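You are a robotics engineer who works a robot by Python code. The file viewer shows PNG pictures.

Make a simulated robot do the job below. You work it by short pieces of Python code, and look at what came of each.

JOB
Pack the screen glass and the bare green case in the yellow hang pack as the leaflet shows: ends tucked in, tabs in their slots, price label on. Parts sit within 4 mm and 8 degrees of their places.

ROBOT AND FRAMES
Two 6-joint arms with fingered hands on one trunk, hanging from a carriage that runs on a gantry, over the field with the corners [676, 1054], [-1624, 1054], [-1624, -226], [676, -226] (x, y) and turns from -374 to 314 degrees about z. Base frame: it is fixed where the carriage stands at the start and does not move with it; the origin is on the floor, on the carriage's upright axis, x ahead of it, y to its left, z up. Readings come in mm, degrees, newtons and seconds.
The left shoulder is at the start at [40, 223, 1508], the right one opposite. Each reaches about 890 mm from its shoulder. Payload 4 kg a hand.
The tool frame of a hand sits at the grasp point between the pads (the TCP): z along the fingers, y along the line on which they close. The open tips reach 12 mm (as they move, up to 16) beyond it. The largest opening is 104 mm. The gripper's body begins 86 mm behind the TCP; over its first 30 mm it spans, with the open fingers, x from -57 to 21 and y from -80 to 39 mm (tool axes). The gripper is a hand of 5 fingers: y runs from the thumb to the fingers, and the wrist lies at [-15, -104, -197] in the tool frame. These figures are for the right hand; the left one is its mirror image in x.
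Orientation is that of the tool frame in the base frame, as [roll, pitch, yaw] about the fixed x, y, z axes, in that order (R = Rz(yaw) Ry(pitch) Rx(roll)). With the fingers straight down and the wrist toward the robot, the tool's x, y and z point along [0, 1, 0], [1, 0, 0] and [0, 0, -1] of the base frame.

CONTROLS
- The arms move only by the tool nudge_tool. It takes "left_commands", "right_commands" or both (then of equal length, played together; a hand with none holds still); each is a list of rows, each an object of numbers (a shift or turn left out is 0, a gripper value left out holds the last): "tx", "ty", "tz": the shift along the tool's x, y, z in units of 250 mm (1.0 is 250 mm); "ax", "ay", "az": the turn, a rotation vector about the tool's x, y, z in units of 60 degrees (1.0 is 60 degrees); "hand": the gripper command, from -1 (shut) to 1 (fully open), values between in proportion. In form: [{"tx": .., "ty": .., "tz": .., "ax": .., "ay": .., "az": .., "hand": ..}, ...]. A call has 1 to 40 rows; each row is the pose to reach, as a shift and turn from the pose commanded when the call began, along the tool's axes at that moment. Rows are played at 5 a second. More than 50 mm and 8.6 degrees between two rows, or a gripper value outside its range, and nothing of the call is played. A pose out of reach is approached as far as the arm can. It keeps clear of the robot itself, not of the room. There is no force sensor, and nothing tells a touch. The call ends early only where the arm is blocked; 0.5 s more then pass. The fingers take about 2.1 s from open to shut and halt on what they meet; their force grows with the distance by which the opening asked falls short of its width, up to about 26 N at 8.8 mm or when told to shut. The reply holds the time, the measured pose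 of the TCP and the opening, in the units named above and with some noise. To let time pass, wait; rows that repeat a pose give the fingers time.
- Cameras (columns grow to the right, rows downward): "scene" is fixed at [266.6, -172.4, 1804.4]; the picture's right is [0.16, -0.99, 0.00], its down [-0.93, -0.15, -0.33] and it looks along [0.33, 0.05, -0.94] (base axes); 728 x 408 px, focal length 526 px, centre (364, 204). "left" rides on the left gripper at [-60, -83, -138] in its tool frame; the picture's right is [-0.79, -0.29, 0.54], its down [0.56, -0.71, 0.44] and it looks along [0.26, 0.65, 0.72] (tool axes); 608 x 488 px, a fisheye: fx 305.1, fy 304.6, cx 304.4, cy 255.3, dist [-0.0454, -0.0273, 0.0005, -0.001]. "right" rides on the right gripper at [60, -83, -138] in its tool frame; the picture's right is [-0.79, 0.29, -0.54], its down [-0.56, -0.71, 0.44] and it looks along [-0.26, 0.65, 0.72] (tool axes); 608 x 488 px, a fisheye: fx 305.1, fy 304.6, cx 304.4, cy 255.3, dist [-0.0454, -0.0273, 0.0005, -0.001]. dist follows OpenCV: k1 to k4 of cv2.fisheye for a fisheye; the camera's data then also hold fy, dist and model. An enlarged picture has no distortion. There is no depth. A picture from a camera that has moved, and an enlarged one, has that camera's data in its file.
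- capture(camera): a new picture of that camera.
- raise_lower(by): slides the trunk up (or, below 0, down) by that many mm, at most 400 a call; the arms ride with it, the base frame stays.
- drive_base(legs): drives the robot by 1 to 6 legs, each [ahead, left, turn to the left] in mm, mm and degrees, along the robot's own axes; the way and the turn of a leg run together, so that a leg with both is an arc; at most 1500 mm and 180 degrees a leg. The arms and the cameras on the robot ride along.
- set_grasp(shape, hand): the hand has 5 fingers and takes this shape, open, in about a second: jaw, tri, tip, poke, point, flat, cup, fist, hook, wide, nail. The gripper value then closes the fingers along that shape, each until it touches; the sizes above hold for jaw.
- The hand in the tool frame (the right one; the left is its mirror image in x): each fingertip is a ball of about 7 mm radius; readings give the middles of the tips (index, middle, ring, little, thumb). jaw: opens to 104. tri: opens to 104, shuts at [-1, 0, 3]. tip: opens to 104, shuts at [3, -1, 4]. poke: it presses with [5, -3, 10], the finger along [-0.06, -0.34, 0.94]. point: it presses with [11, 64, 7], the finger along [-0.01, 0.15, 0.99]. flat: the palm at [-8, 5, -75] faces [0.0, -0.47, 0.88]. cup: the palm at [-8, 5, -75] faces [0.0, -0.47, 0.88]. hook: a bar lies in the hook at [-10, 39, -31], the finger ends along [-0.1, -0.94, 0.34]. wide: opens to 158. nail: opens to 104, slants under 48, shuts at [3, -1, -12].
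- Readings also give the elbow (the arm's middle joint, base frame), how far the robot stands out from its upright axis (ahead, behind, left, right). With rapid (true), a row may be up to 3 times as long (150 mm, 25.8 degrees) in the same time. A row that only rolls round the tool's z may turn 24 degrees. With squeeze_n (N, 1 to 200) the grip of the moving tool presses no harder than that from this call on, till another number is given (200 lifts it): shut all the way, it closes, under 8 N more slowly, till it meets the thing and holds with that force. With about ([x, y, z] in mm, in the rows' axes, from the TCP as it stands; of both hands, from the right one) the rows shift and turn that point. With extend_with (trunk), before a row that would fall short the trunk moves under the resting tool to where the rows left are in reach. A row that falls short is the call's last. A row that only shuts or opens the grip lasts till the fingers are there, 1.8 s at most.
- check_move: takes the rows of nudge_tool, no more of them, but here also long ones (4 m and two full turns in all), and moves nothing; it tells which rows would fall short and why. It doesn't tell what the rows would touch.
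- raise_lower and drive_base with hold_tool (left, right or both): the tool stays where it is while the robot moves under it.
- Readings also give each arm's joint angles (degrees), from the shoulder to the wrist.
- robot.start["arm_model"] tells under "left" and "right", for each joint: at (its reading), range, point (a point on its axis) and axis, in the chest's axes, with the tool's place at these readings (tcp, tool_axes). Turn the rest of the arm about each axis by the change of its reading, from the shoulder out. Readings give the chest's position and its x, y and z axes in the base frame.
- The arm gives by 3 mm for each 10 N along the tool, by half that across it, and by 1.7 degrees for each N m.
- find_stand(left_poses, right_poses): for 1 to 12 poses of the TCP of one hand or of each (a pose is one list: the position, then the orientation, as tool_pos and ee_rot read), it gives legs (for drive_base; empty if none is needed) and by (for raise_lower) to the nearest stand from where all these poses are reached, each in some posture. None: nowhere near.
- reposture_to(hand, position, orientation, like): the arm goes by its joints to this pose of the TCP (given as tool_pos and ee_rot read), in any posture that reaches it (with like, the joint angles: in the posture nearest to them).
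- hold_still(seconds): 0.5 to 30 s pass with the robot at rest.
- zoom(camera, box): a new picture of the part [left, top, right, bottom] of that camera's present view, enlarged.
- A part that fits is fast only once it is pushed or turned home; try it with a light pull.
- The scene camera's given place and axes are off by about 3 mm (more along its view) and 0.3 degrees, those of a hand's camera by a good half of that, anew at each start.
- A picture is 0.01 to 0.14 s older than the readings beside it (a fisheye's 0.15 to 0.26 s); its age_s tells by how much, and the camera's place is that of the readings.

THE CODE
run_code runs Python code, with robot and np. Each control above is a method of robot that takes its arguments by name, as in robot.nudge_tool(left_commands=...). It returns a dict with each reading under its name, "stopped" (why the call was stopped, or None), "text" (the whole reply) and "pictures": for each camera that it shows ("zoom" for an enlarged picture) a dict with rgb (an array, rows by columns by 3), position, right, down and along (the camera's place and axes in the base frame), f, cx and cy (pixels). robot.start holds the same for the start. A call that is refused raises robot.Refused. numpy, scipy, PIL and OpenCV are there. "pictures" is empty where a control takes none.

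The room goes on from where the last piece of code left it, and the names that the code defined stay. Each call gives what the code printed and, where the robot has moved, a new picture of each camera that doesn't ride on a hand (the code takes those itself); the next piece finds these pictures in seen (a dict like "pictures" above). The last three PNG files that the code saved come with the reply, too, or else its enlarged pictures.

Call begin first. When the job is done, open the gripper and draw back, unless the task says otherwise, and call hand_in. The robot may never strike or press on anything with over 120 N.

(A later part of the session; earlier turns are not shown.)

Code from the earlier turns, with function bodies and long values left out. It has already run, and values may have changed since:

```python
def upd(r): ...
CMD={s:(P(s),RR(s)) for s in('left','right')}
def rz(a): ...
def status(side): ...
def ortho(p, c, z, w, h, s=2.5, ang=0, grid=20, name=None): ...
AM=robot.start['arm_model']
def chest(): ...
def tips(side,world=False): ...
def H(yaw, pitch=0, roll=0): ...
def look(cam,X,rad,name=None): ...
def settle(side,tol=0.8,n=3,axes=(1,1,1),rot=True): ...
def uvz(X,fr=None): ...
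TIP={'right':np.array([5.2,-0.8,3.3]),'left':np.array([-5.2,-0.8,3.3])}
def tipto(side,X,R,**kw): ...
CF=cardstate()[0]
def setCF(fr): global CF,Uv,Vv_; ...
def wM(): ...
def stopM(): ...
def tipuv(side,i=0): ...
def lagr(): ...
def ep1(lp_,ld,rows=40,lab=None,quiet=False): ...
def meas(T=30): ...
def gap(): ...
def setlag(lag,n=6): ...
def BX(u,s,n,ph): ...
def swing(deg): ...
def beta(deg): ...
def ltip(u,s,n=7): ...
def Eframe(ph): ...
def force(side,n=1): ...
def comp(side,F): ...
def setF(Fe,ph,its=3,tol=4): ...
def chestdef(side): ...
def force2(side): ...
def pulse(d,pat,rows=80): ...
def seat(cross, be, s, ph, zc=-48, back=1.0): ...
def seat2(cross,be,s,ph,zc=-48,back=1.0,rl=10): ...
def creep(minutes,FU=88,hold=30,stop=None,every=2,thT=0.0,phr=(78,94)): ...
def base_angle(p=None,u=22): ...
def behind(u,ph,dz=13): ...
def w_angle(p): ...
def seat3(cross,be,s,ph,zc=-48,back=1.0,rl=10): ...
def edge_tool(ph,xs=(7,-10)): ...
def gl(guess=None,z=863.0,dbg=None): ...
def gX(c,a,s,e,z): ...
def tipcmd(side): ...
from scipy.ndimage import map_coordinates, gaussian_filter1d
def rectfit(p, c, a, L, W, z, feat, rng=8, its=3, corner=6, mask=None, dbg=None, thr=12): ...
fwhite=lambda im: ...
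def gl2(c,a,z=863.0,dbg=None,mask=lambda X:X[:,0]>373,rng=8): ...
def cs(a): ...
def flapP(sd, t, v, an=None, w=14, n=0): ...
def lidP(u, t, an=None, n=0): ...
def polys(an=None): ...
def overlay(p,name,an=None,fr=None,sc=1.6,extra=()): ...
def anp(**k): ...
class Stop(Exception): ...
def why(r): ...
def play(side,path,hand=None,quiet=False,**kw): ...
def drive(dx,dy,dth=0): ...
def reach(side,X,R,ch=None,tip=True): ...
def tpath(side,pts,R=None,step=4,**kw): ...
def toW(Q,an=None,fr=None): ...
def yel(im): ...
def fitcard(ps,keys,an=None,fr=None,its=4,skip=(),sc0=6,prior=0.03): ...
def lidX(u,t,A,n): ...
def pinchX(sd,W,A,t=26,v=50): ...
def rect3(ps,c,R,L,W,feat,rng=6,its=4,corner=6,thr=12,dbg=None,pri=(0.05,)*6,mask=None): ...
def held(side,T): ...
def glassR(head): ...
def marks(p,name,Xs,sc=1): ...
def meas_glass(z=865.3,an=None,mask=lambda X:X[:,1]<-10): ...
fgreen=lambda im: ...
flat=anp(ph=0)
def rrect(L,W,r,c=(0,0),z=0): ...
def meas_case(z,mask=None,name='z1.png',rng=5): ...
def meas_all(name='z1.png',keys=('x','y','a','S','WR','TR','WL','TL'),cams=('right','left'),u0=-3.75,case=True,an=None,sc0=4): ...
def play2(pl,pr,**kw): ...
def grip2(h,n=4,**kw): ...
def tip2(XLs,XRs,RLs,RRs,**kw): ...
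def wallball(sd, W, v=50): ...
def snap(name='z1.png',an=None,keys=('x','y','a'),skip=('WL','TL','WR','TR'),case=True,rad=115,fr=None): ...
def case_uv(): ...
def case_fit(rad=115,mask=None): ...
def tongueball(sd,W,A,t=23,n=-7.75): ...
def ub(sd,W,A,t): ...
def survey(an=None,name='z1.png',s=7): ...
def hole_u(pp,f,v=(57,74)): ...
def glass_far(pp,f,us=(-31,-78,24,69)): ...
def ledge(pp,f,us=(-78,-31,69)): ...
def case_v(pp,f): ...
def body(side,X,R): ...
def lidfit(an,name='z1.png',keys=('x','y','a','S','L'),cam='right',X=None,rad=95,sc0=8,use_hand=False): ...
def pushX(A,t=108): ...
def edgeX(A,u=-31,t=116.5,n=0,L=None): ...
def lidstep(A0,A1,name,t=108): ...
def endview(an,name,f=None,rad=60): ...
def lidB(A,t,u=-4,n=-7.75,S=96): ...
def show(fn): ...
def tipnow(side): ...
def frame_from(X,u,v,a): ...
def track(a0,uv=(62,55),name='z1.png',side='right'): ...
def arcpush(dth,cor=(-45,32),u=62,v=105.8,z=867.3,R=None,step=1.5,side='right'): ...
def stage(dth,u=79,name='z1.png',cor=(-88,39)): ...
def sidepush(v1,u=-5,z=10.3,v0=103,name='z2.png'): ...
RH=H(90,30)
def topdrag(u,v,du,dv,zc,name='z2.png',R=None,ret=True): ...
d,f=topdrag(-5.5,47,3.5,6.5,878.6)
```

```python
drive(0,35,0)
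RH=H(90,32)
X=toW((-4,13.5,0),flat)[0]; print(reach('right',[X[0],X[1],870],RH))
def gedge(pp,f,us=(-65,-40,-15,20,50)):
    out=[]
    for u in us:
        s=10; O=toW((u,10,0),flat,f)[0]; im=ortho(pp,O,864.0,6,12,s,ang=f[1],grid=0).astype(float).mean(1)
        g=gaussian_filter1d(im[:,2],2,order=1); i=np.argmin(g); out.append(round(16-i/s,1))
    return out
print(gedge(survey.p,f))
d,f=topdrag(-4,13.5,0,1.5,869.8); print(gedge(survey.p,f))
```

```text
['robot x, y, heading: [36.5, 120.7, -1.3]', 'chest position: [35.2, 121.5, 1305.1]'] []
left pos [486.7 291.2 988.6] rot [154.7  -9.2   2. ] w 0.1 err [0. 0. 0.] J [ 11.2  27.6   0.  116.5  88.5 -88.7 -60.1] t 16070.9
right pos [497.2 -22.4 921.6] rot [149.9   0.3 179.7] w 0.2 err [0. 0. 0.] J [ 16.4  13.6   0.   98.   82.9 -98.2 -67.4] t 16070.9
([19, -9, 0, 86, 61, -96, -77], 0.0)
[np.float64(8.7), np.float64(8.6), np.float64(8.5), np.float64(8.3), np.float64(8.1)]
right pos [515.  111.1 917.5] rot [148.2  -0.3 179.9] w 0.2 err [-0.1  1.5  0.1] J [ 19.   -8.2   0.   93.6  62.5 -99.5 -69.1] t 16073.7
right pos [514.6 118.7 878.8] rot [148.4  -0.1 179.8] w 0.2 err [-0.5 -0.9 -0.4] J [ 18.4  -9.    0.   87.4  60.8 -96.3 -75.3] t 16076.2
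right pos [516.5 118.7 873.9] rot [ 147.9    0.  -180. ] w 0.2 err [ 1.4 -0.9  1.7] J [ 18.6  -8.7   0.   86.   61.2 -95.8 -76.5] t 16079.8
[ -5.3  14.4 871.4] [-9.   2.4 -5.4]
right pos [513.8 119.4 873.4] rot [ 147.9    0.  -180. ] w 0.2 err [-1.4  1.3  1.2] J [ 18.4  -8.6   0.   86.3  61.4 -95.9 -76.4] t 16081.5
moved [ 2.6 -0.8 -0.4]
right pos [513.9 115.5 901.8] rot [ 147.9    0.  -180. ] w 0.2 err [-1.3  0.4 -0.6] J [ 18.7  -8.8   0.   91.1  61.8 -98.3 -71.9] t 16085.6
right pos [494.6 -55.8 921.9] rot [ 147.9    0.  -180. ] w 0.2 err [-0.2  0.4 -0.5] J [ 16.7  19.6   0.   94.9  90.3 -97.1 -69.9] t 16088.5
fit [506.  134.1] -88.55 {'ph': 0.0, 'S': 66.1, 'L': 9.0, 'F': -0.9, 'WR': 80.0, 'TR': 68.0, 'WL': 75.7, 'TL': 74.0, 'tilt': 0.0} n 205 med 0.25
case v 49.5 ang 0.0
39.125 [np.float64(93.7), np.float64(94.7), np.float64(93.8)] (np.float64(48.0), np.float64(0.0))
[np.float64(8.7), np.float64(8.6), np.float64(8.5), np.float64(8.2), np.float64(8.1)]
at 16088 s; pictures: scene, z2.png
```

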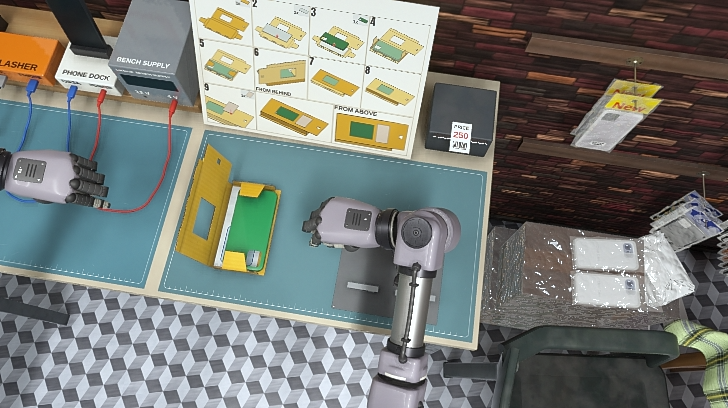

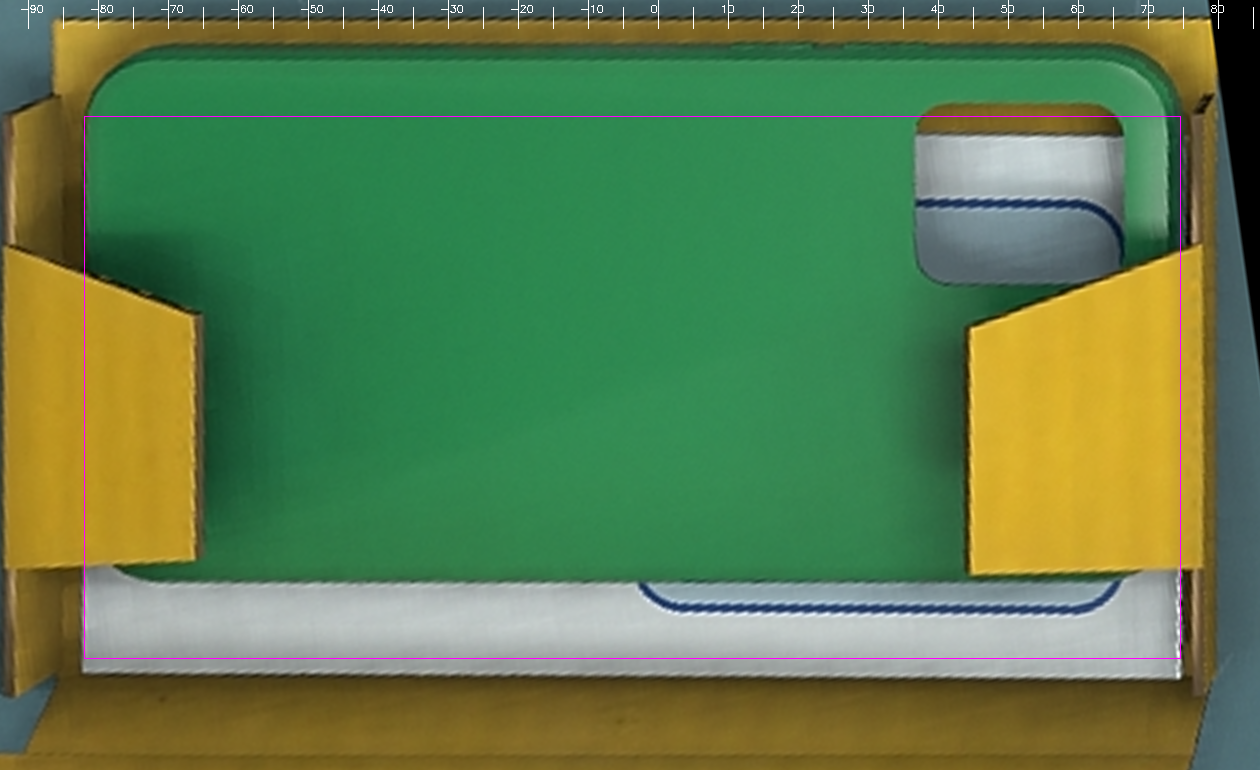

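```python
d,f=topdrag(-4,13.5,0,3,868.5); print(gedge(survey.p,f))
```

```text
right pos [517.  110.6 917.5] rot [ 147.9    0.  -180. ] w 0.2 err [1.8 1.  0.1] J [ 19.1  -8.3   0.   93.5  62.6 -99.6 -69.4] t 16091.8
right pos [514.3 119.3 878.5] rot [ 147.9   -0.1 -179.9] w 0.2 err [-0.9 -0.3  0.6] J [ 18.6  -8.9   0.   86.8  61.2 -96.2 -75.8] t 16094.3
right pos [514.6 119.1 873.4] rot [ 147.9    0.  -180. ] w 0.2 err [-0.6 -0.5  2.5] J [ 18.7  -8.8   0.   85.7  61.1 -95.7 -76.6] t 16097.0
[ -3.4  14.  871. ] [ 3.7 -0.5 -9.6]
right pos [515.8 117.7 872.9] rot [ 148.    -0.1 -179.9] w 0.2 err [0.6 1.1 2. ] J [ 18.7  -8.4   0.   85.6  61.7 -95.7 -76.7] t 16099.4
moved [-1.3  1.4 -0.4]
right pos [515.  114.2 903.8] rot [ 148.1    0.  -179.9] w 0.2 err [-0.2  0.6  1.4] J [ 18.8  -8.5   0.   91.2  62.  -98.4 -71.7] t 16103.5
right pos [494.3 -56.  922.8] rot [ 148.1    0.  -179.9] w 0.2 err [-0.5  0.2  0.4] J [ 16.6  19.7   0.   95.1  90.5 -97.1 -69.7] t 16106.4
fit [506.  133.7] -88.56 {'ph': 0.0, 'S': 65.9, 'L': 9.0, 'F': -0.9, 'WR': 80.0, 'TR': 68.0, 'WL': 75.7, 'TL': 74.0, 'tilt': 0.0} n 198 med 0.26
case v 49.5 ang -0.0
45.625 [np.float64(94.7), np.float64(87.3), np.float64(85.8)] (np.float64(48.0), np.float64(-0.0))
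[np.float64(9.1), np.float64(9.3), np.float64(9.4), np.float64(9.6), np.float64(9.7)]
at 16106 s; pictures: scene, z2.png
```

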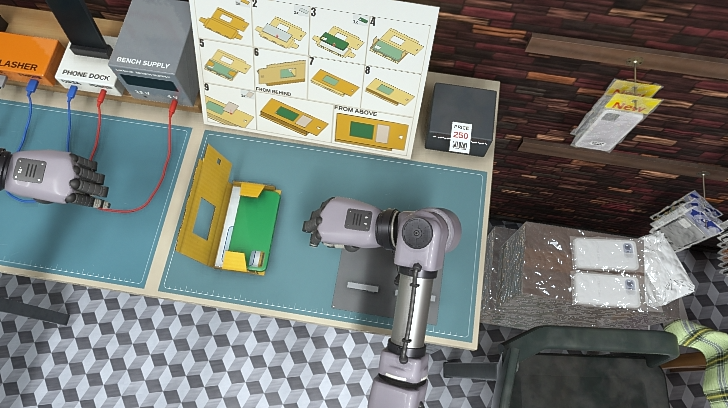

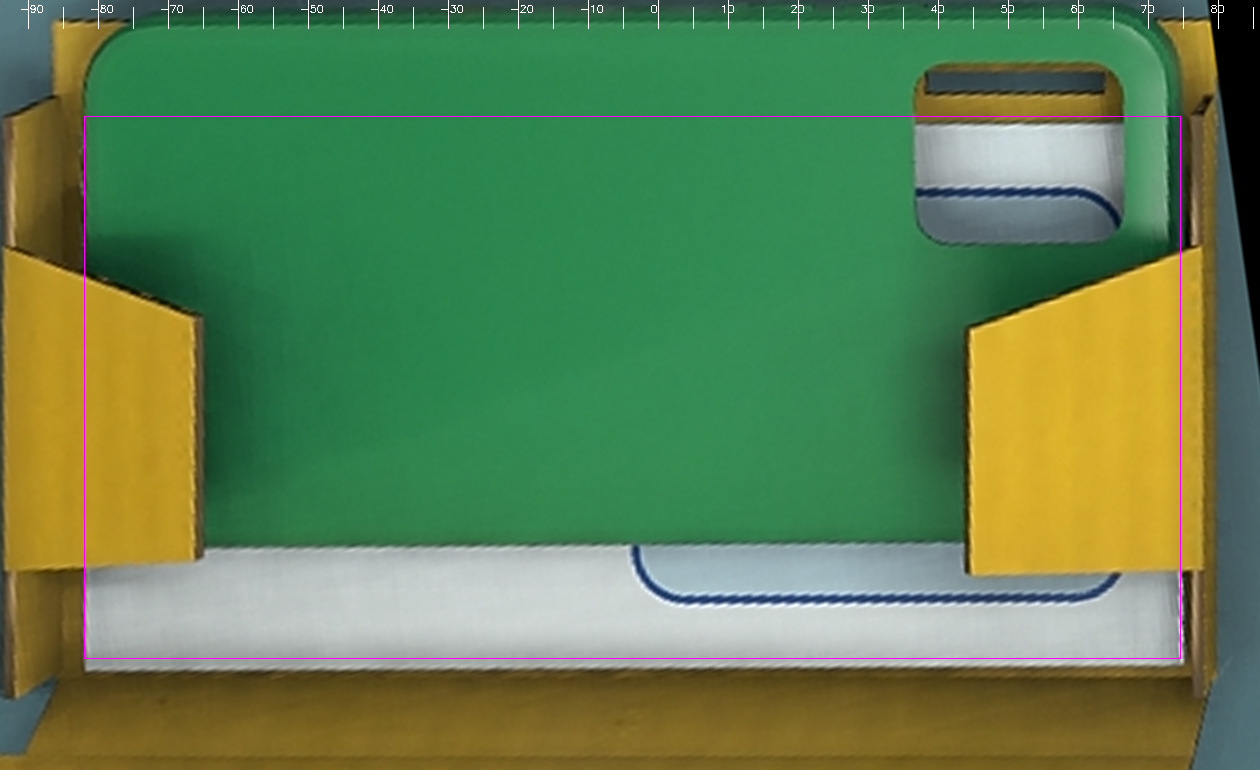

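```python
for k in range(3):
    d,f=topdrag(-8,13.0,0,3,868.5); g=gedge(survey.p,f); print(g)
    if np.mean(g)>11.3: break
```

```text
right pos [519.5 108.5 918.5] rot [ 148.1    0.  -179.9] w 0.2 err [ 0.4 -1.3  1.1] J [ 19.8  -7.9   0.   92.6  63.  -99.4 -69.5] t 16109.7
right pos [518.6 119.5 877.8] rot [ 148.1    0.  -179.9] w 0.2 err [-0.5 -0.3 -0.1] J [ 19.4  -8.7   0.   85.9  61.3 -96.1 -75.8] t 16112.2
right pos [519.2 119.7 872.8] rot [ 148.1    0.  -179.9] w 0.2 err [ 0.1 -0.1  1.9] J [ 19.4  -8.7   0.   84.7  61.2 -95.5 -76.9] t 16114.1
[ -7.7  12.6 871. ] [  1.8  -6.5 -12.6]
right pos [519.4 119.5 872.5] rot [147.9   0.1 179.9] w 0.2 err [0.2 2.7 1.6] J [ 19.4  -8.4   0.   84.7  61.6 -95.5 -76.9] t 16116.7
moved [-0.5  0.7 -1.1]
right pos [519.1 114.  903. ] rot [ 148.1   -0.1 -179.9] w 0.2 err [-0.1  0.2  0.6] J [ 19.4  -8.5   0.   90.2  62.  -98.1 -72. ] t 16120.7
right pos [496.7 -55.3 921.7] rot [148.1   0.  180. ] w 0.2 err [ 1.9  0.9 -0.7] J [ 16.9  19.3   0.   94.6  90.1 -97.2 -69.9] t 16123.7
fit [506.  130.7] -87.98 {'ph': 0.0, 'S': 66.0, 'L': 9.0, 'F': -0.9, 'WR': 80.0, 'TR': 68.0, 'WL': 75.7, 'TL': 74.0, 'tilt': 0.0} n 191 med 0.22
case v 45.2 ang 1.37
45.5 [np.float64(93.2), np.float64(91.8), np.float64(94.4)] (np.float64(48.0), np.float64(0.0))
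[np.float64(15.1), np.float64(15.3), np.float64(15.5), np.float64(15.7), np.float64(15.8)]
at 16124 s; pictures: scene, z2.png
```

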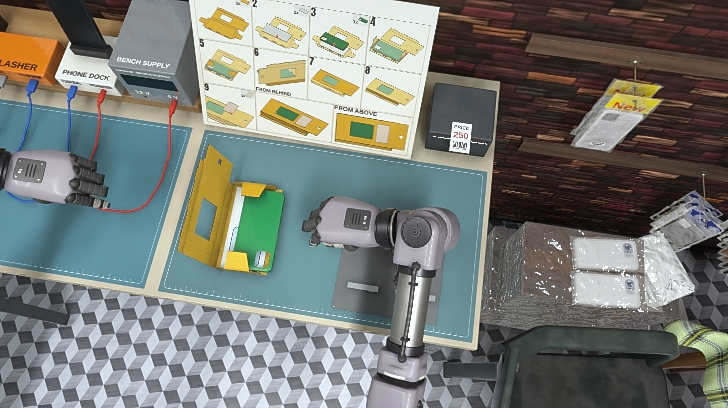

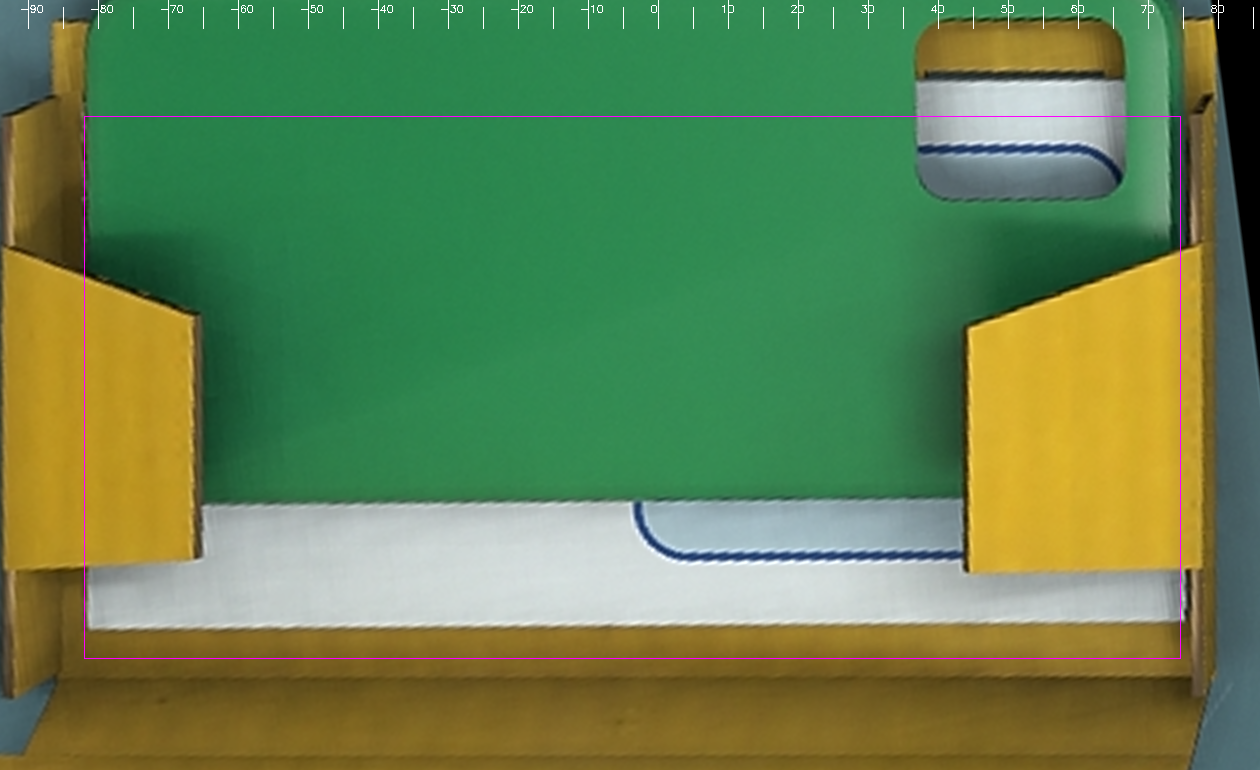

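```python
RH=H(90,25)
d,f=sidepush(98,u=-3.5,z=9.5,v0=122); print(gedge(survey.p,f))
```

```text
right pos [521.7   4.5 894.4] rot [ 154.9    0.2 -179.9] w 0.2 err [2.9 1.4 0.3] J [  20.5    5.2    0.    91.1   69.3 -101.   -71.4] t 16125.4
right pos [518.4   7.9 875.4] rot [ 154.9    0.2 -179.9] w 0.2 err [-0.2 -0.2  1.8] J [ 19.9   4.4   0.   88.6  68.  -99.8 -74.4] t 16127.2
right pos [517.9  31.9 873.2] rot [ 154.9    0.2 -179.9] w 0.2 err [ 0.1 -0.2 -0.4] J [ 19.2   0.9   0.   89.6  64.5 -99.8 -74. ] t 16135.8
tip [ -3.5  98.2 870.5]
right pos [518.    8.7 873.4] rot [ 154.9    0.2 -179.9] w 0.2 err [-0.6  0.6 -0.2] J [ 19.5   4.4   0.   89.2  67.9 -99.8 -74.2] t 16139.0
right pos [495.  -55.6 918.3] rot [ 154.9    0.3 -179.9] w 0.2 err [0.2 0.3 0.7] J [  16.8   16.8    0.    98.6   81.5 -100.2  -67.3] t 16140.7
fit [506.1 130.9] -87.98 {'ph': 0.0, 'S': 66.0, 'L': 9.0, 'F': -0.9, 'WR': 80.0, 'TR': 68.0, 'WL': 75.7, 'TL': 74.0, 'tilt': 0.0} n 204 med 0.2
case v 53.9 ang -2.35
38.5 [np.float64(90.0), np.float64(88.6), np.float64(90.9)] (np.float64(54.5), np.float64(-1.72))
[np.float64(14.0), np.float64(14.1), np.float64(15.0), np.float64(13.4), np.float64(12.0)]
at 16141 s; pictures: scene, z2.png
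```

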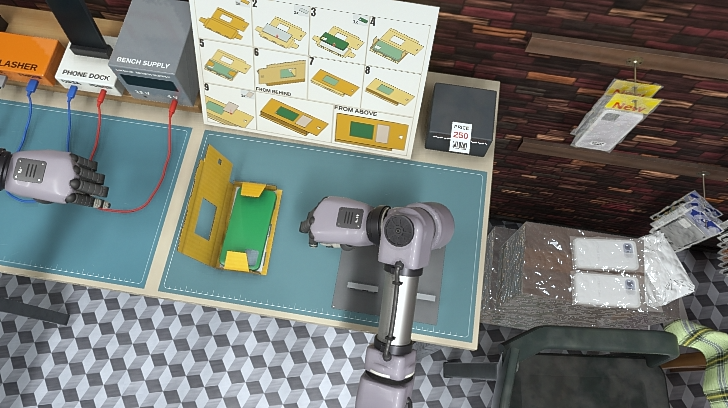

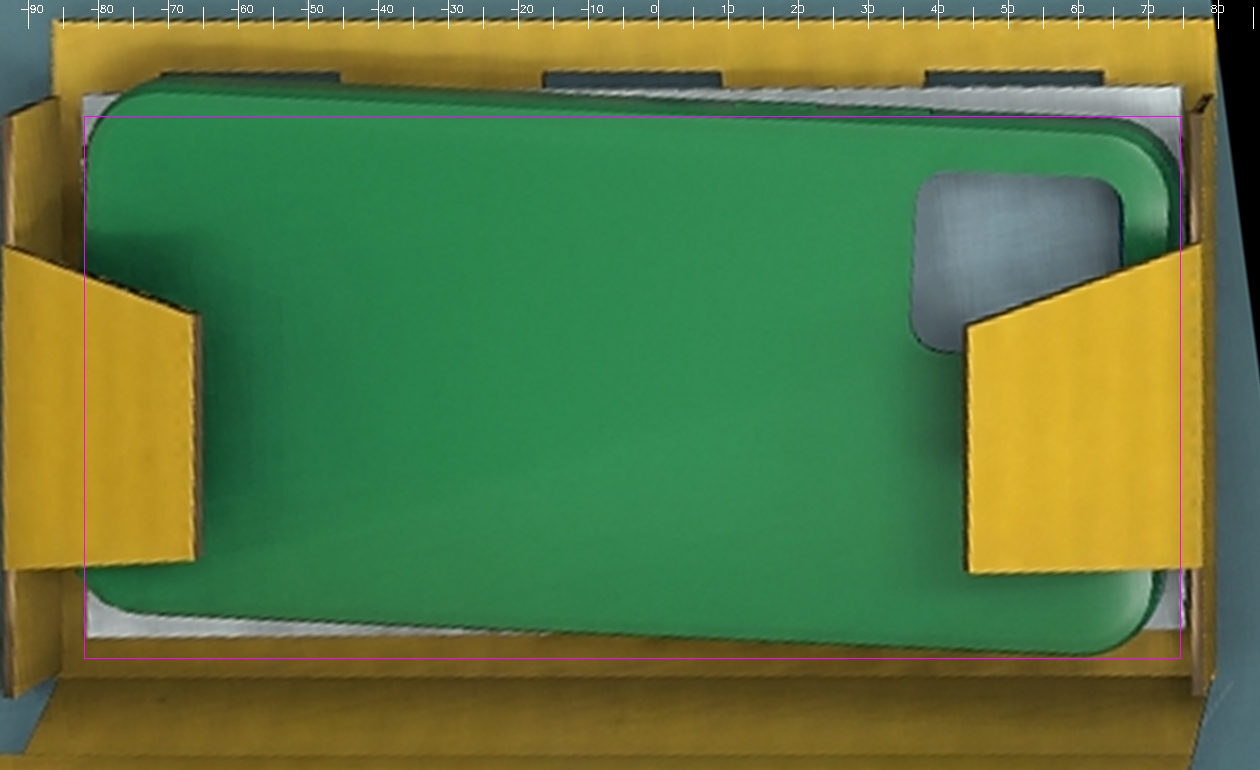

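```python
d,f=sidepush(95.8,u=-38,z=10.3,v0=106,name='z1.png'); print(gedge(survey.p,f))
d,f=sidepush(94.6,u=-2,z=7.4,v0=100.5,name='z2.png'); print(gedge(survey.p,f))
```

```text
right pos [551.6  20.5 895.3] rot [ 154.9    0.2 -179.9] w 0.2 err [-1.2  0.1  1.2] J [  25.9    2.2    0.    83.4   65.9 -100.3  -73.7] t 16142.9
right pos [553.1  27.  874.5] rot [ 154.9    0.2 -179.9] w 0.2 err [0.5 1.6 0.1] J [ 25.8   1.3   0.   79.9  64.4 -98.6 -77. ] t 16144.8
right pos [550.9  35.6 873.1] rot [ 154.9    0.2 -179.9] w 0.2 err [-1.3 -0.  -1.3] J [ 25.6   0.2   0.   80.   63.3 -98.4 -77. ] t 16149.3
tip [-36.6  95.3 870.5]
right pos [550.9  25.8 873.2] rot [ 154.9    0.2 -179.9] w 0.2 err [-1.7  0.4 -1.2] J [ 25.7   1.4   0.   79.7  64.4 -98.5 -77.2] t 16151.4
right pos [492.3 -55.9 917.7] rot [ 154.9    0.3 -179.9] w 0.2 err [-2.5 -0.   0.1] J [  16.4   17.     0.    98.9   81.6 -100.1  -67.3] t 16153.5
fit [506.1 131. ] -87.97 {'ph': 0.0, 'S': 66.1, 'L': 9.0, 'F': -0.9, 'WR': 80.0, 'TR': 68.0, 'WL': 75.7, 'TL': 74.0, 'tilt': 0.0} n 204 med 0.22
case v 50.6 ang -1.0
38.25 [np.float64(89.9), np.float64(90.2), np.float64(90.8)] (np.float64(50.5), np.float64(-1.11))
[np.float64(12.2), np.float64(11.7), np.float64(11.2), np.float64(10.6), np.float64(10.0)]
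right pos [517.3  24.8 893.8] rot [ 154.9    0.2 -179.9] w 0.2 err [ 0.7  0.1 -0.3] J [  19.5    2.1    0.    92.7   66.2 -101.2  -71. ] t 16155.5
right pos [516.3  30.3 869.9] rot [ 154.9    0.2 -179.9] w 0.2 err [-0.1  0.6 -1.6] J [ 19.1   1.1   0.   89.1  64.7 -99.6 -74.6] t 16157.4
right pos [516.4  35.5 872.5] rot [ 154.9    0.2 -179.9] w 0.2 err [ 0.2 -0.1  1. ] J [ 19.    0.4   0.   89.6  63.9 -99.7 -74.3] t 16160.0
tip [ -2.1  94.7 869.9]
right pos [515.6  29.1 873.2] rot [ 155.1    0.2 -179.9] w 0.2 err [-0.8 -0.6  1.7] J [ 19.    1.3   0.   89.8  64.8 -99.8 -74.1] t 16161.4
right pos [494.4 -55.3 917.9] rot [ 154.9    0.3 -179.9] w 0.2 err [-0.4  0.6  0.3] J [  16.9   16.8    0.    98.6   81.5 -100.3  -67.2] t 16163.3
fit [506.1 131.3] -88.0 {'ph': 0.0, 'S': 66.0, 'L': 9.0, 'F': -0.9, 'WR': 80.0, 'TR': 68.0, 'WL': 75.7, 'TL': 74.0, 'tilt': 0.0} n 204 med 0.21
case v 48.5 ang -1.19
38.5 [np.float64(88.1), np.float64(88.3), np.float64(88.5)] (np.float64(48.4), np.float64(-1.32))
[np.float64(10.3), np.float64(9.7), np.float64(9.2), np.float64(8.3), np.float64(7.6)]
at 16163 s; pictures: scene, z1.png, z2.png
```

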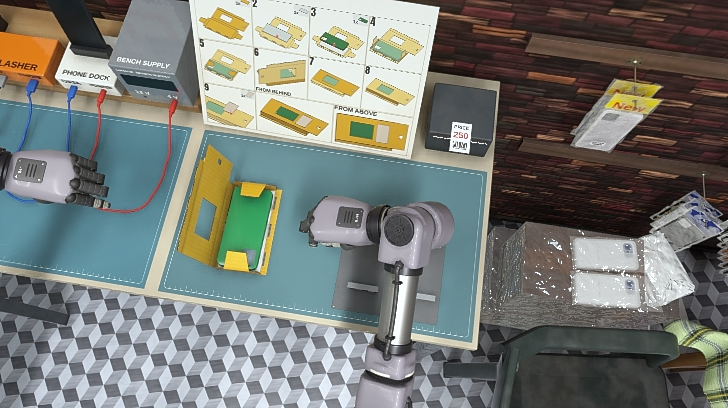

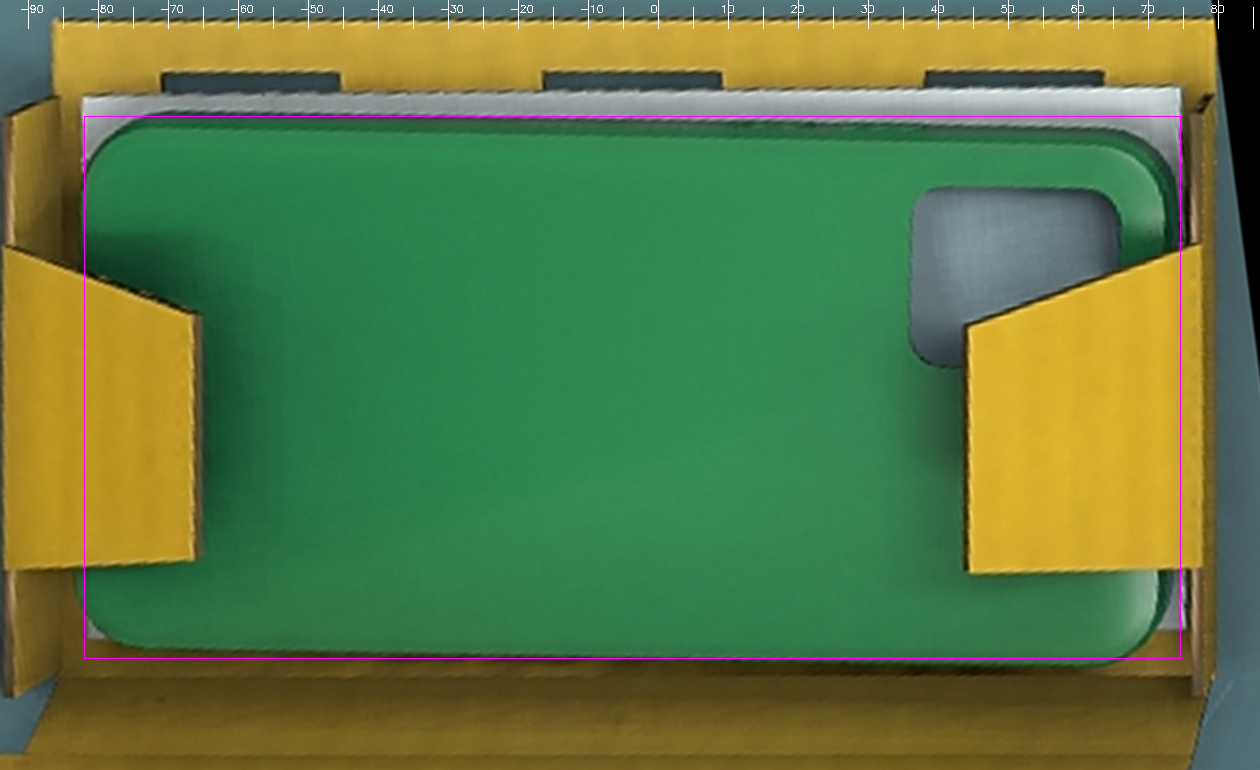

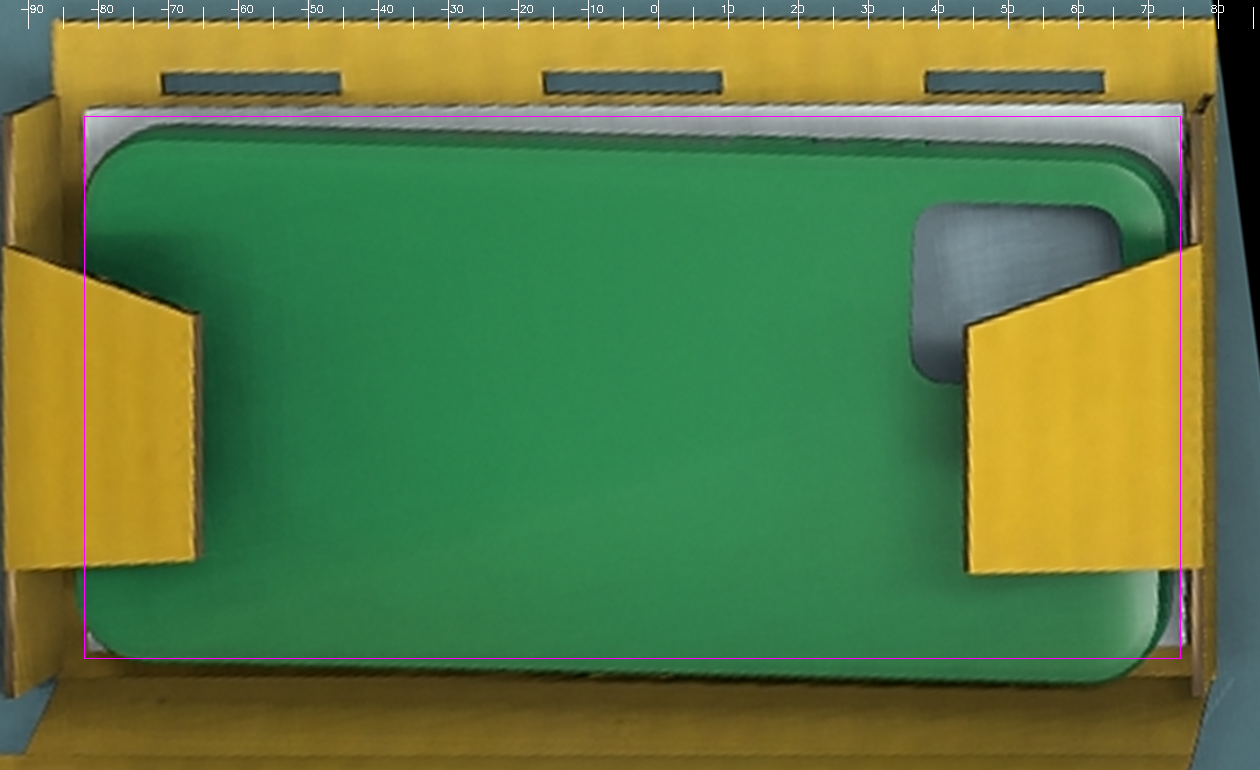

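```python
X=toW((66,64,16),flat)[0]; print(X)
c,Rc=chest()
for yaw,pit,rol in ((90,39,0),(75,39,-15),(60,38,-20),(60,42,-10),(50,38,-20)):
    R=H(yaw,pit,rol)
    print((yaw,pit,rol),reach('right',X,R),{k:uvz(v).round(0).tolist() for k,v in body('right',X,R).items()})
for A,pit in ((75,50),(110,45),(135,38),(160,32),(180,30)):
    S=min(96,A-9); Xl=lidB(A,91,-4,S=S); print(A,Xl,uvz(Xl),reach('left',Xl,H(-90,pit)))
print(AM['left']['range'],AM['right']['range'])
```

```text
[442.4  65.  877.5]
(90, 39, 0) ([7, 3, 0, 100, 80, -95, -74], 0.0) {'cam': [127.0, 215.0, 935.0], 'thumbbase': [85.0, 161.0, 912.0], 'thumb': [69.0, 110.0, 895.0], 'wrist': [54.0, 271.0, 967.0], 'little': [5.0, 90.0, 939.0], 'knuck': [52.0, 68.0, 930.0]}
(75, 39, -15) ([-11, -1, 0, 117, 68, -70, -79], 0.0) {'cam': [193.0, 173.0, 920.0], 'thumbbase': [129.0, 143.0, 907.0], 'thumb': [91.0, 103.0, 894.0], 'wrist': [157.0, 251.0, 966.0], 'little': [34.0, 108.0, 950.0], 'knuck': [65.0, 69.0, 932.0]}
(60, 38, -20) ([-20, -15, 0, 124, 52, -59, -82], 0.0) {'cam': [223.0, 126.0, 916.0], 'thumbbase': [152.0, 118.0, 905.0], 'thumb': [102.0, 93.0, 894.0], 'wrist': [215.0, 209.0, 967.0], 'little': [53.0, 112.0, 953.0], 'knuck': [69.0, 67.0, 932.0]}
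(60, 42, -10) ([-16, -5, 0, 120, 64, -61, -75], 0.0) {'cam': [211.0, 148.0, 918.0], 'thumbbase': [144.0, 130.0, 904.0], 'thumb': [98.0, 99.0, 892.0], 'wrist': [190.0, 235.0, 957.0], 'little': [41.0, 119.0, 945.0], 'knuck': [64.0, 74.0, 931.0]}
(50, 38, -20) ([-25, -23, 0, 125, 46, -53, -85], 0.8) {'cam': [231.0, 97.0, 916.0], 'thumbbase': [160.0, 102.0, 905.0], 'thumb': [107.0, 86.0, 894.0], 'wrist': [238.0, 180.0, 967.0], 'little': [61.0, 113.0, 953.0], 'knuck': [70.0, 67.0, 932.0]}
75 [509.2 157.9 946.5] [ -4.  -26.5 946.5] ([16, 6, 0, 92, 93, -89, -72], 0.0)
110 [511.1 104.5 950.6] [ -4.   26.9 950.6] ([17, -4, 0, 95, 78, -92, -68], 0.0)
135 [512.1  75.6 936.1] [ -4.   55.9 936.1] ([18, -11, 0, 95, 64, -95, -68], 0.0)
160 [512.8  55.4 910.7] [ -4.   76.1 910.7] ([18, -17, 0, 91, 53, -96, -71], 0.0)
180 [513.   48.3 885.7] [ -4.   83.2 885.7] ([19, -18, 0, 87, 50, -94, -74], 0.0)
[[-66.0, 170.0], [-23.0, 147.0], [0.0, 0.0], [2.0, 144.0], [-164.0, 164.0], [-115.0, 115.0], [-172.0, 172.0]] [[-66.0, 170.0], [-23.0, 147.0], [0.0, 0.0], [2.0, 144.0], [-164.0, 164.0], [-115.0, 115.0], [-172.0, 172.0]]
at 16163 s; pictures: none, as the robot has not moved
```

```python
drive(0,-30,0)
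RH=H(80,41,-10)
X=toW((66,59,0),flat)[0]; print(reach('right',[X[0],X[1],877],RH))
tipto('right',[X[0],X[1]-50,925],RH,step=15)
tpath('right',[[X[0],X[1],902]],RH,step=6); settle('right',tol=0.7)
X2=toW((63,58,0),flat)[0]
tpath('right',[[X2[0],X2[1],884],[X2[0],X2[1],877.5]],RH,step=1.5)
print(force('right',2),uvz(tipnow('right')),tips('right')[0])
q=look('right',toW((70,50,15),flat)[0],70,'z2.png')
d,f=snap('z1.png',keys=('x','y','a','S','WR','TR'),skip=('TL',),an=anp(WR=95,TR=90),case=False,rad=120)
```

```text
['robot x, y, heading: [33.5, 90.9, -1.6]', 'chest position: [34.7, 93.1, 1306.0]'] []
left pos [487.1 262.2 988.4] rot [154.7  -9.2   2. ] w 0.1 err [0. 0. 0.] J [ 11.2  27.6   0.  116.5  88.5 -88.7 -60.1] t 16164.6
right pos [494.2 -85.5 919.1] rot [ 154.9    0.2 -179.9] w 0.2 err [0. 0. 0.] J [  16.9   16.9    0.    98.6   81.6 -100.3  -67.1] t 16164.6
([-5, -5, 0, 111, 70, -79, -79], 0.0)
right pos [446.7  16.3 929.8] rot [138.7   7.6 163.2] w 0.2 err [ 0.6 -1.   2. ] J [ -4.6   6.6   0.  119.5  77.7 -76.7 -68.6] t 16166.7
right pos [446.2  67.6 904. ] rot [138.7   7.5 163.2] w 0.2 err [ 0.1  0.3 -0.8] J [ -5.   -5.9   0.  115.4  67.8 -81.  -74.7] t 16169.0
right pos [449.2  69.3 883.6] rot [138.5   7.5 163.4] w 0.2 err [0.2 0.9 3.3] J [ -4.8  -5.3   0.  111.4  69.  -79.2 -78.2] t 16174.5
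[ -2.7 -10.8 -17.8] [ 62.8  56.8 880.9] [4.7 0.7 4.6]
fit [506.1 131.6] -88.07 {'ph': 0.0, 'S': 66.0, 'L': 9.0, 'F': -0.9, 'WR': 88.9, 'TR': 90.0, 'WL': 75.7, 'TL': 74.0, 'tilt': 0.0} n 191 med 0.28
at 16175 s; pictures: scene, z2.png, z1.png
```

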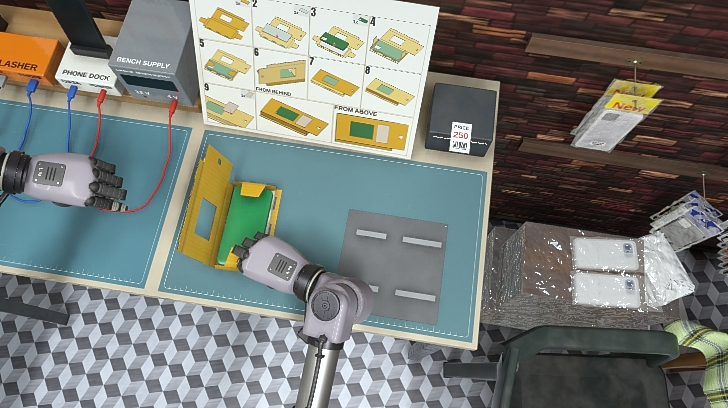

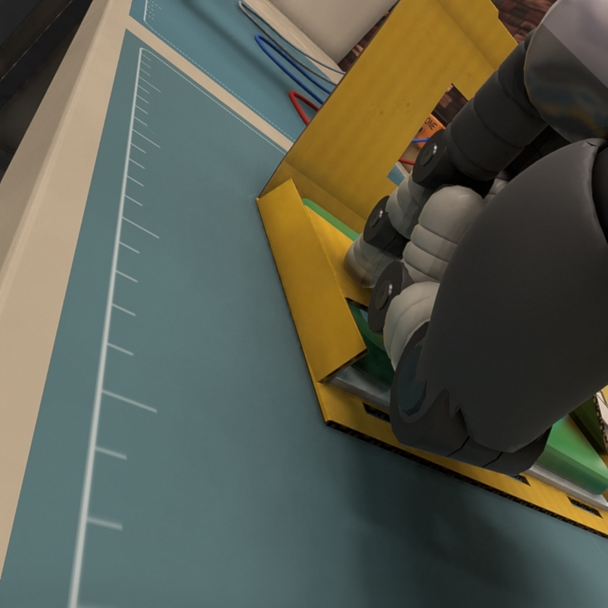

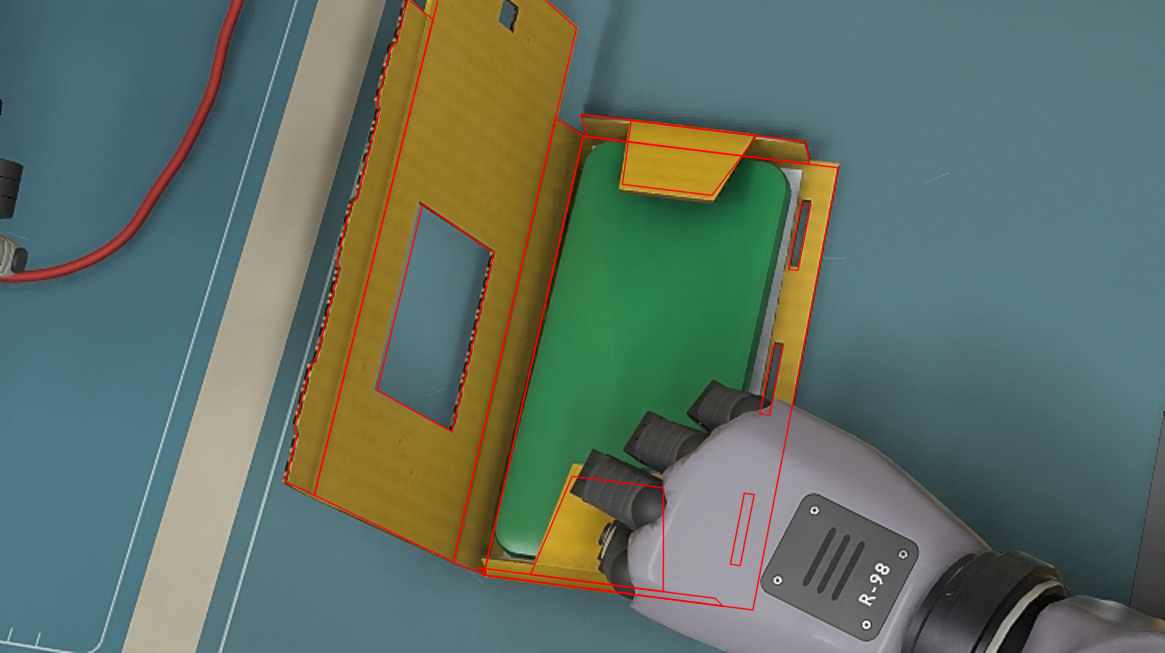

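```python
setCF(f)
def Sof(A): return min(96,66+(A-75)*0.75)
def pushP(A,t=91,u=-4,n=-7.75): return lidB(A,t,u,n=n,S=Sof(A))
def pushR(A): return H(-90,np.interp(A,[75,135,180],[50,42,38]))
tipto('left',pushP(75,n=-45)+[0,0,20],pushR(75),step=15)
tpath('left',[(pushP(75,n=-12),pushR(75))],step=5); settle('left')
tpath('left',[(pushP(A),pushR(A)) for A in np.arange(75,116,5)],step=2.5)
upd(robot.hold_still(seconds=0.5))
q=look('right',toW((70,30,35),flat)[0],85,'z2.png'); q2=look('left',toW((20,10,40),flat)[0],100,'z3.png')
d,f=snap('z1.png',keys=('x','y','a','S','L'),an=anp(S=96,L=19,WR=95,TR=90),case=False,rad=120)
```

```text
left pos [512.3 194.4 958.1] rot [130.    0.2   0.1] w 0.1 err [-0.5 -1.6 -0.8] J [ 16.6  16.7   0.   91.  103.5 -89.3 -72.2] t 16176.7
left pos [513.9 163.9 947.4] rot [130.    0.2   0.1] w 0.1 err [ 0.  -0.3  0. ] J [ 16.4  11.7   0.   90.8  98.5 -89.4 -72.6] t 16178.6
left pos [514.7 100.1 950.1] rot [135.2  -0.1   0. ] w 0.1 err [-1.3 -0.1 -0.7] J [ 17.    0.3   0.   95.2  82.2 -91.8 -67.9] t 16185.9
fit [506.4 131.3] -88.0 {'ph': 0.0, 'S': 92.3, 'L': 25.3, 'F': -0.9, 'WR': 95.0, 'TR': 90.0, 'WL': 75.7, 'TL': 74.0, 'tilt': 0.0} n 61 med 0.17
at 16186 s; pictures: scene, z2.png, z3.png, z1.png
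```

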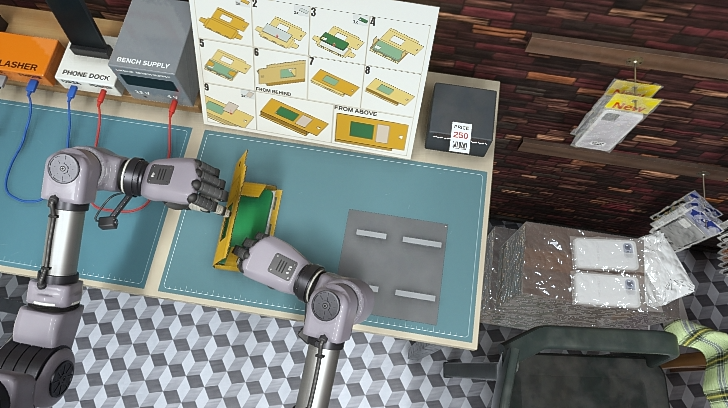

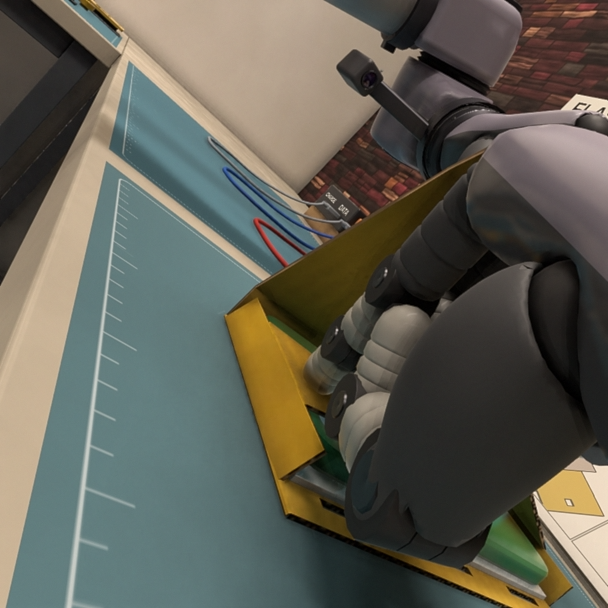

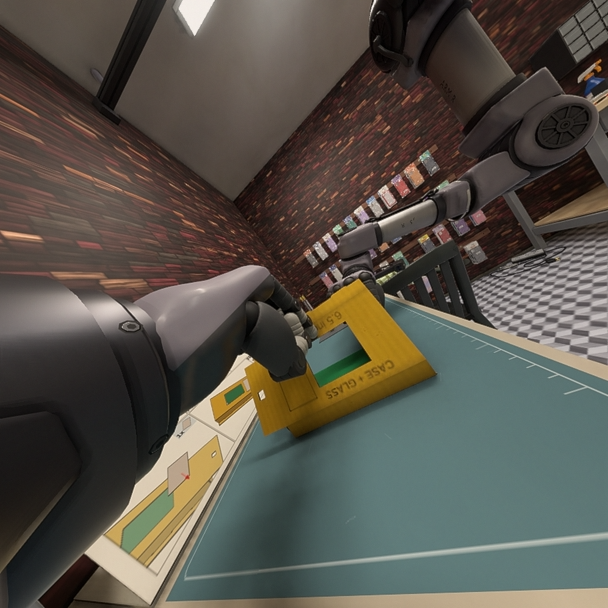

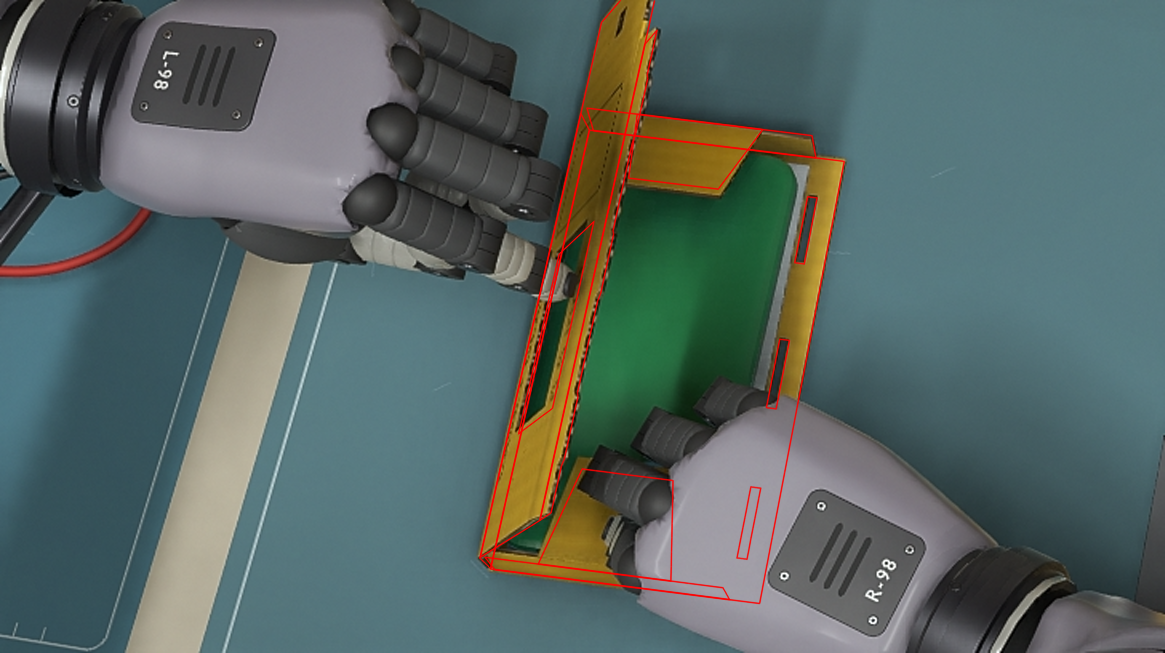

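```python
tpath('left',[(pushP(A),pushR(A)) for A in (120,124,127)],step=1.5)
upd(robot.hold_still(seconds=0.5)); print(tips('left')[0],tips('right')[0],force('left'))
q=look('right',toW((70,45,50),flat)[0],85,'z2.png')
d,f=snap('z1.png',keys=('x','y','a','S','L'),an=anp(S=94,L=35,WR=95,TR=90),case=False,rad=120)
```

```text
left pos [515.4  85.1 944.2] rot [137.1   0.2   0.1] w 0.1 err [-1.1 -0.9 -0. ] J [ 17.2  -2.9   0.   94.9  77.3 -92.9 -67.8] t 16189.0
[-4.2  2.   2.9] [6.  3.  3.9] [ 6.6  5.6 -1.6]
fit [507.7 131. ] -88.8 {'ph': 0.0, 'S': 93.3, 'L': 35.8, 'F': -0.9, 'WR': 95.0, 'TR': 90.0, 'WL': 75.7, 'TL': 74.0, 'tilt': 0.0} n 61 med 0.18
at 16190 s; pictures: scene, z2.png, z1.png
```

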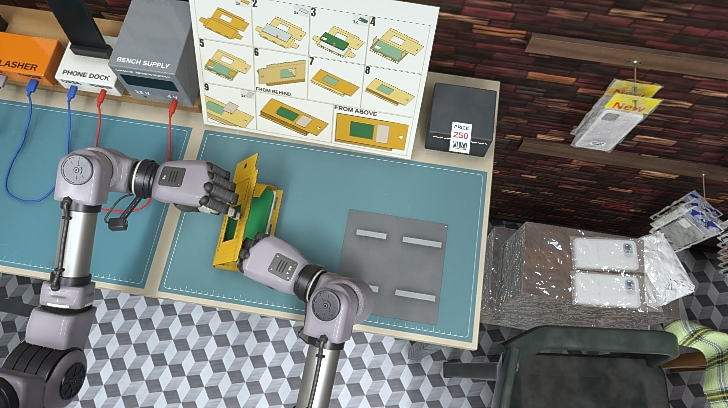

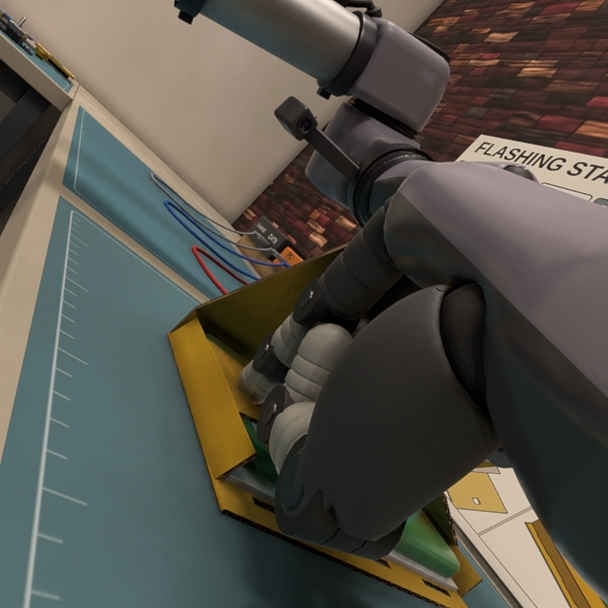

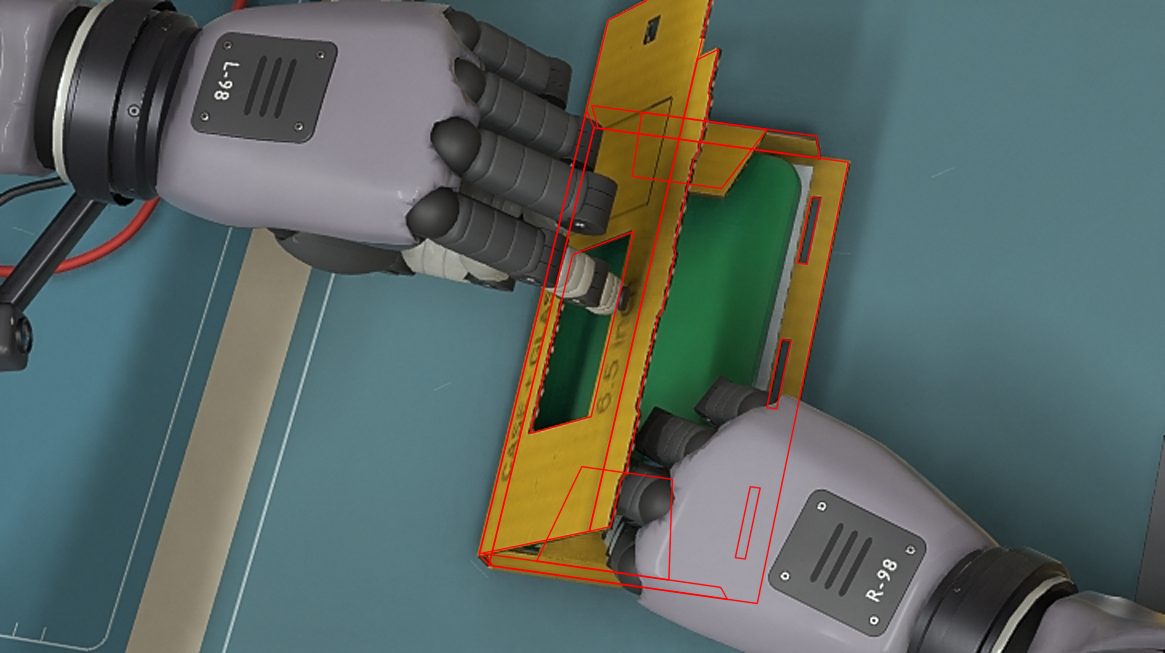

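```python
setCF(f)
XR=tipcmd('right'); V=rz(CF[1]).apply([1,0,0])
Rs=[XR+V*dv+[0,0,dz] for dv,dz in ((1,2),(4,3.5),(9,5),(15,7),(22,8.5),(30,9.5),(38,10),(46,10),(54,10),(62,10),(70,10),(76,10),(82,10))]
As=[127,127.5,128.5,130,131.5,133,135,137,139,141,143,144,145]; ts=np.linspace(91,87,13)
pl=[(pushP(A,t)-pushR(A).apply(TIP['left']),pushR(A)) for A,t in zip(As,ts)]
pr=[(X-RH.apply(TIP['right']),RH) for X in Rs]
print(pl[0][0],CMD['left'][0])
play2(pl,pr)
upd(robot.hold_still(seconds=0.5)); print(tips('left')[0]); status('left')
q=look('right',toW((50,45,30),flat)[0],95,'z2.png')
d,f=snap('z1.png',keys=('x','y','a','S','L'),an=anp(S=95,L=50,WR=90,TR=70),case=False,rad=120)
```

```text
[517.5  85.4 944.2] [516.5  86.  944.2]
[-4.9 -1.2  3.2]
left pos [518.3  69.9 926. ] rot [138.8  -0.1   0. ] w 0.1 err [ 0.4 -0.7 -0.9] J [ 17.4  -5.9   0.   92.3  72.7 -92.9 -70.6] t 16193.1
fit [518.  82.] -98.03 {'ph': 0.0, 'S': 108.8, 'L': -2.0, 'F': -0.9, 'WR': 90.0, 'TR': 70.0, 'WL': 75.7, 'TL': 74.0, 'tilt': 0.0} n 41 med 0.33
at 16193 s; pictures: scene, z2.png, z1.png
```

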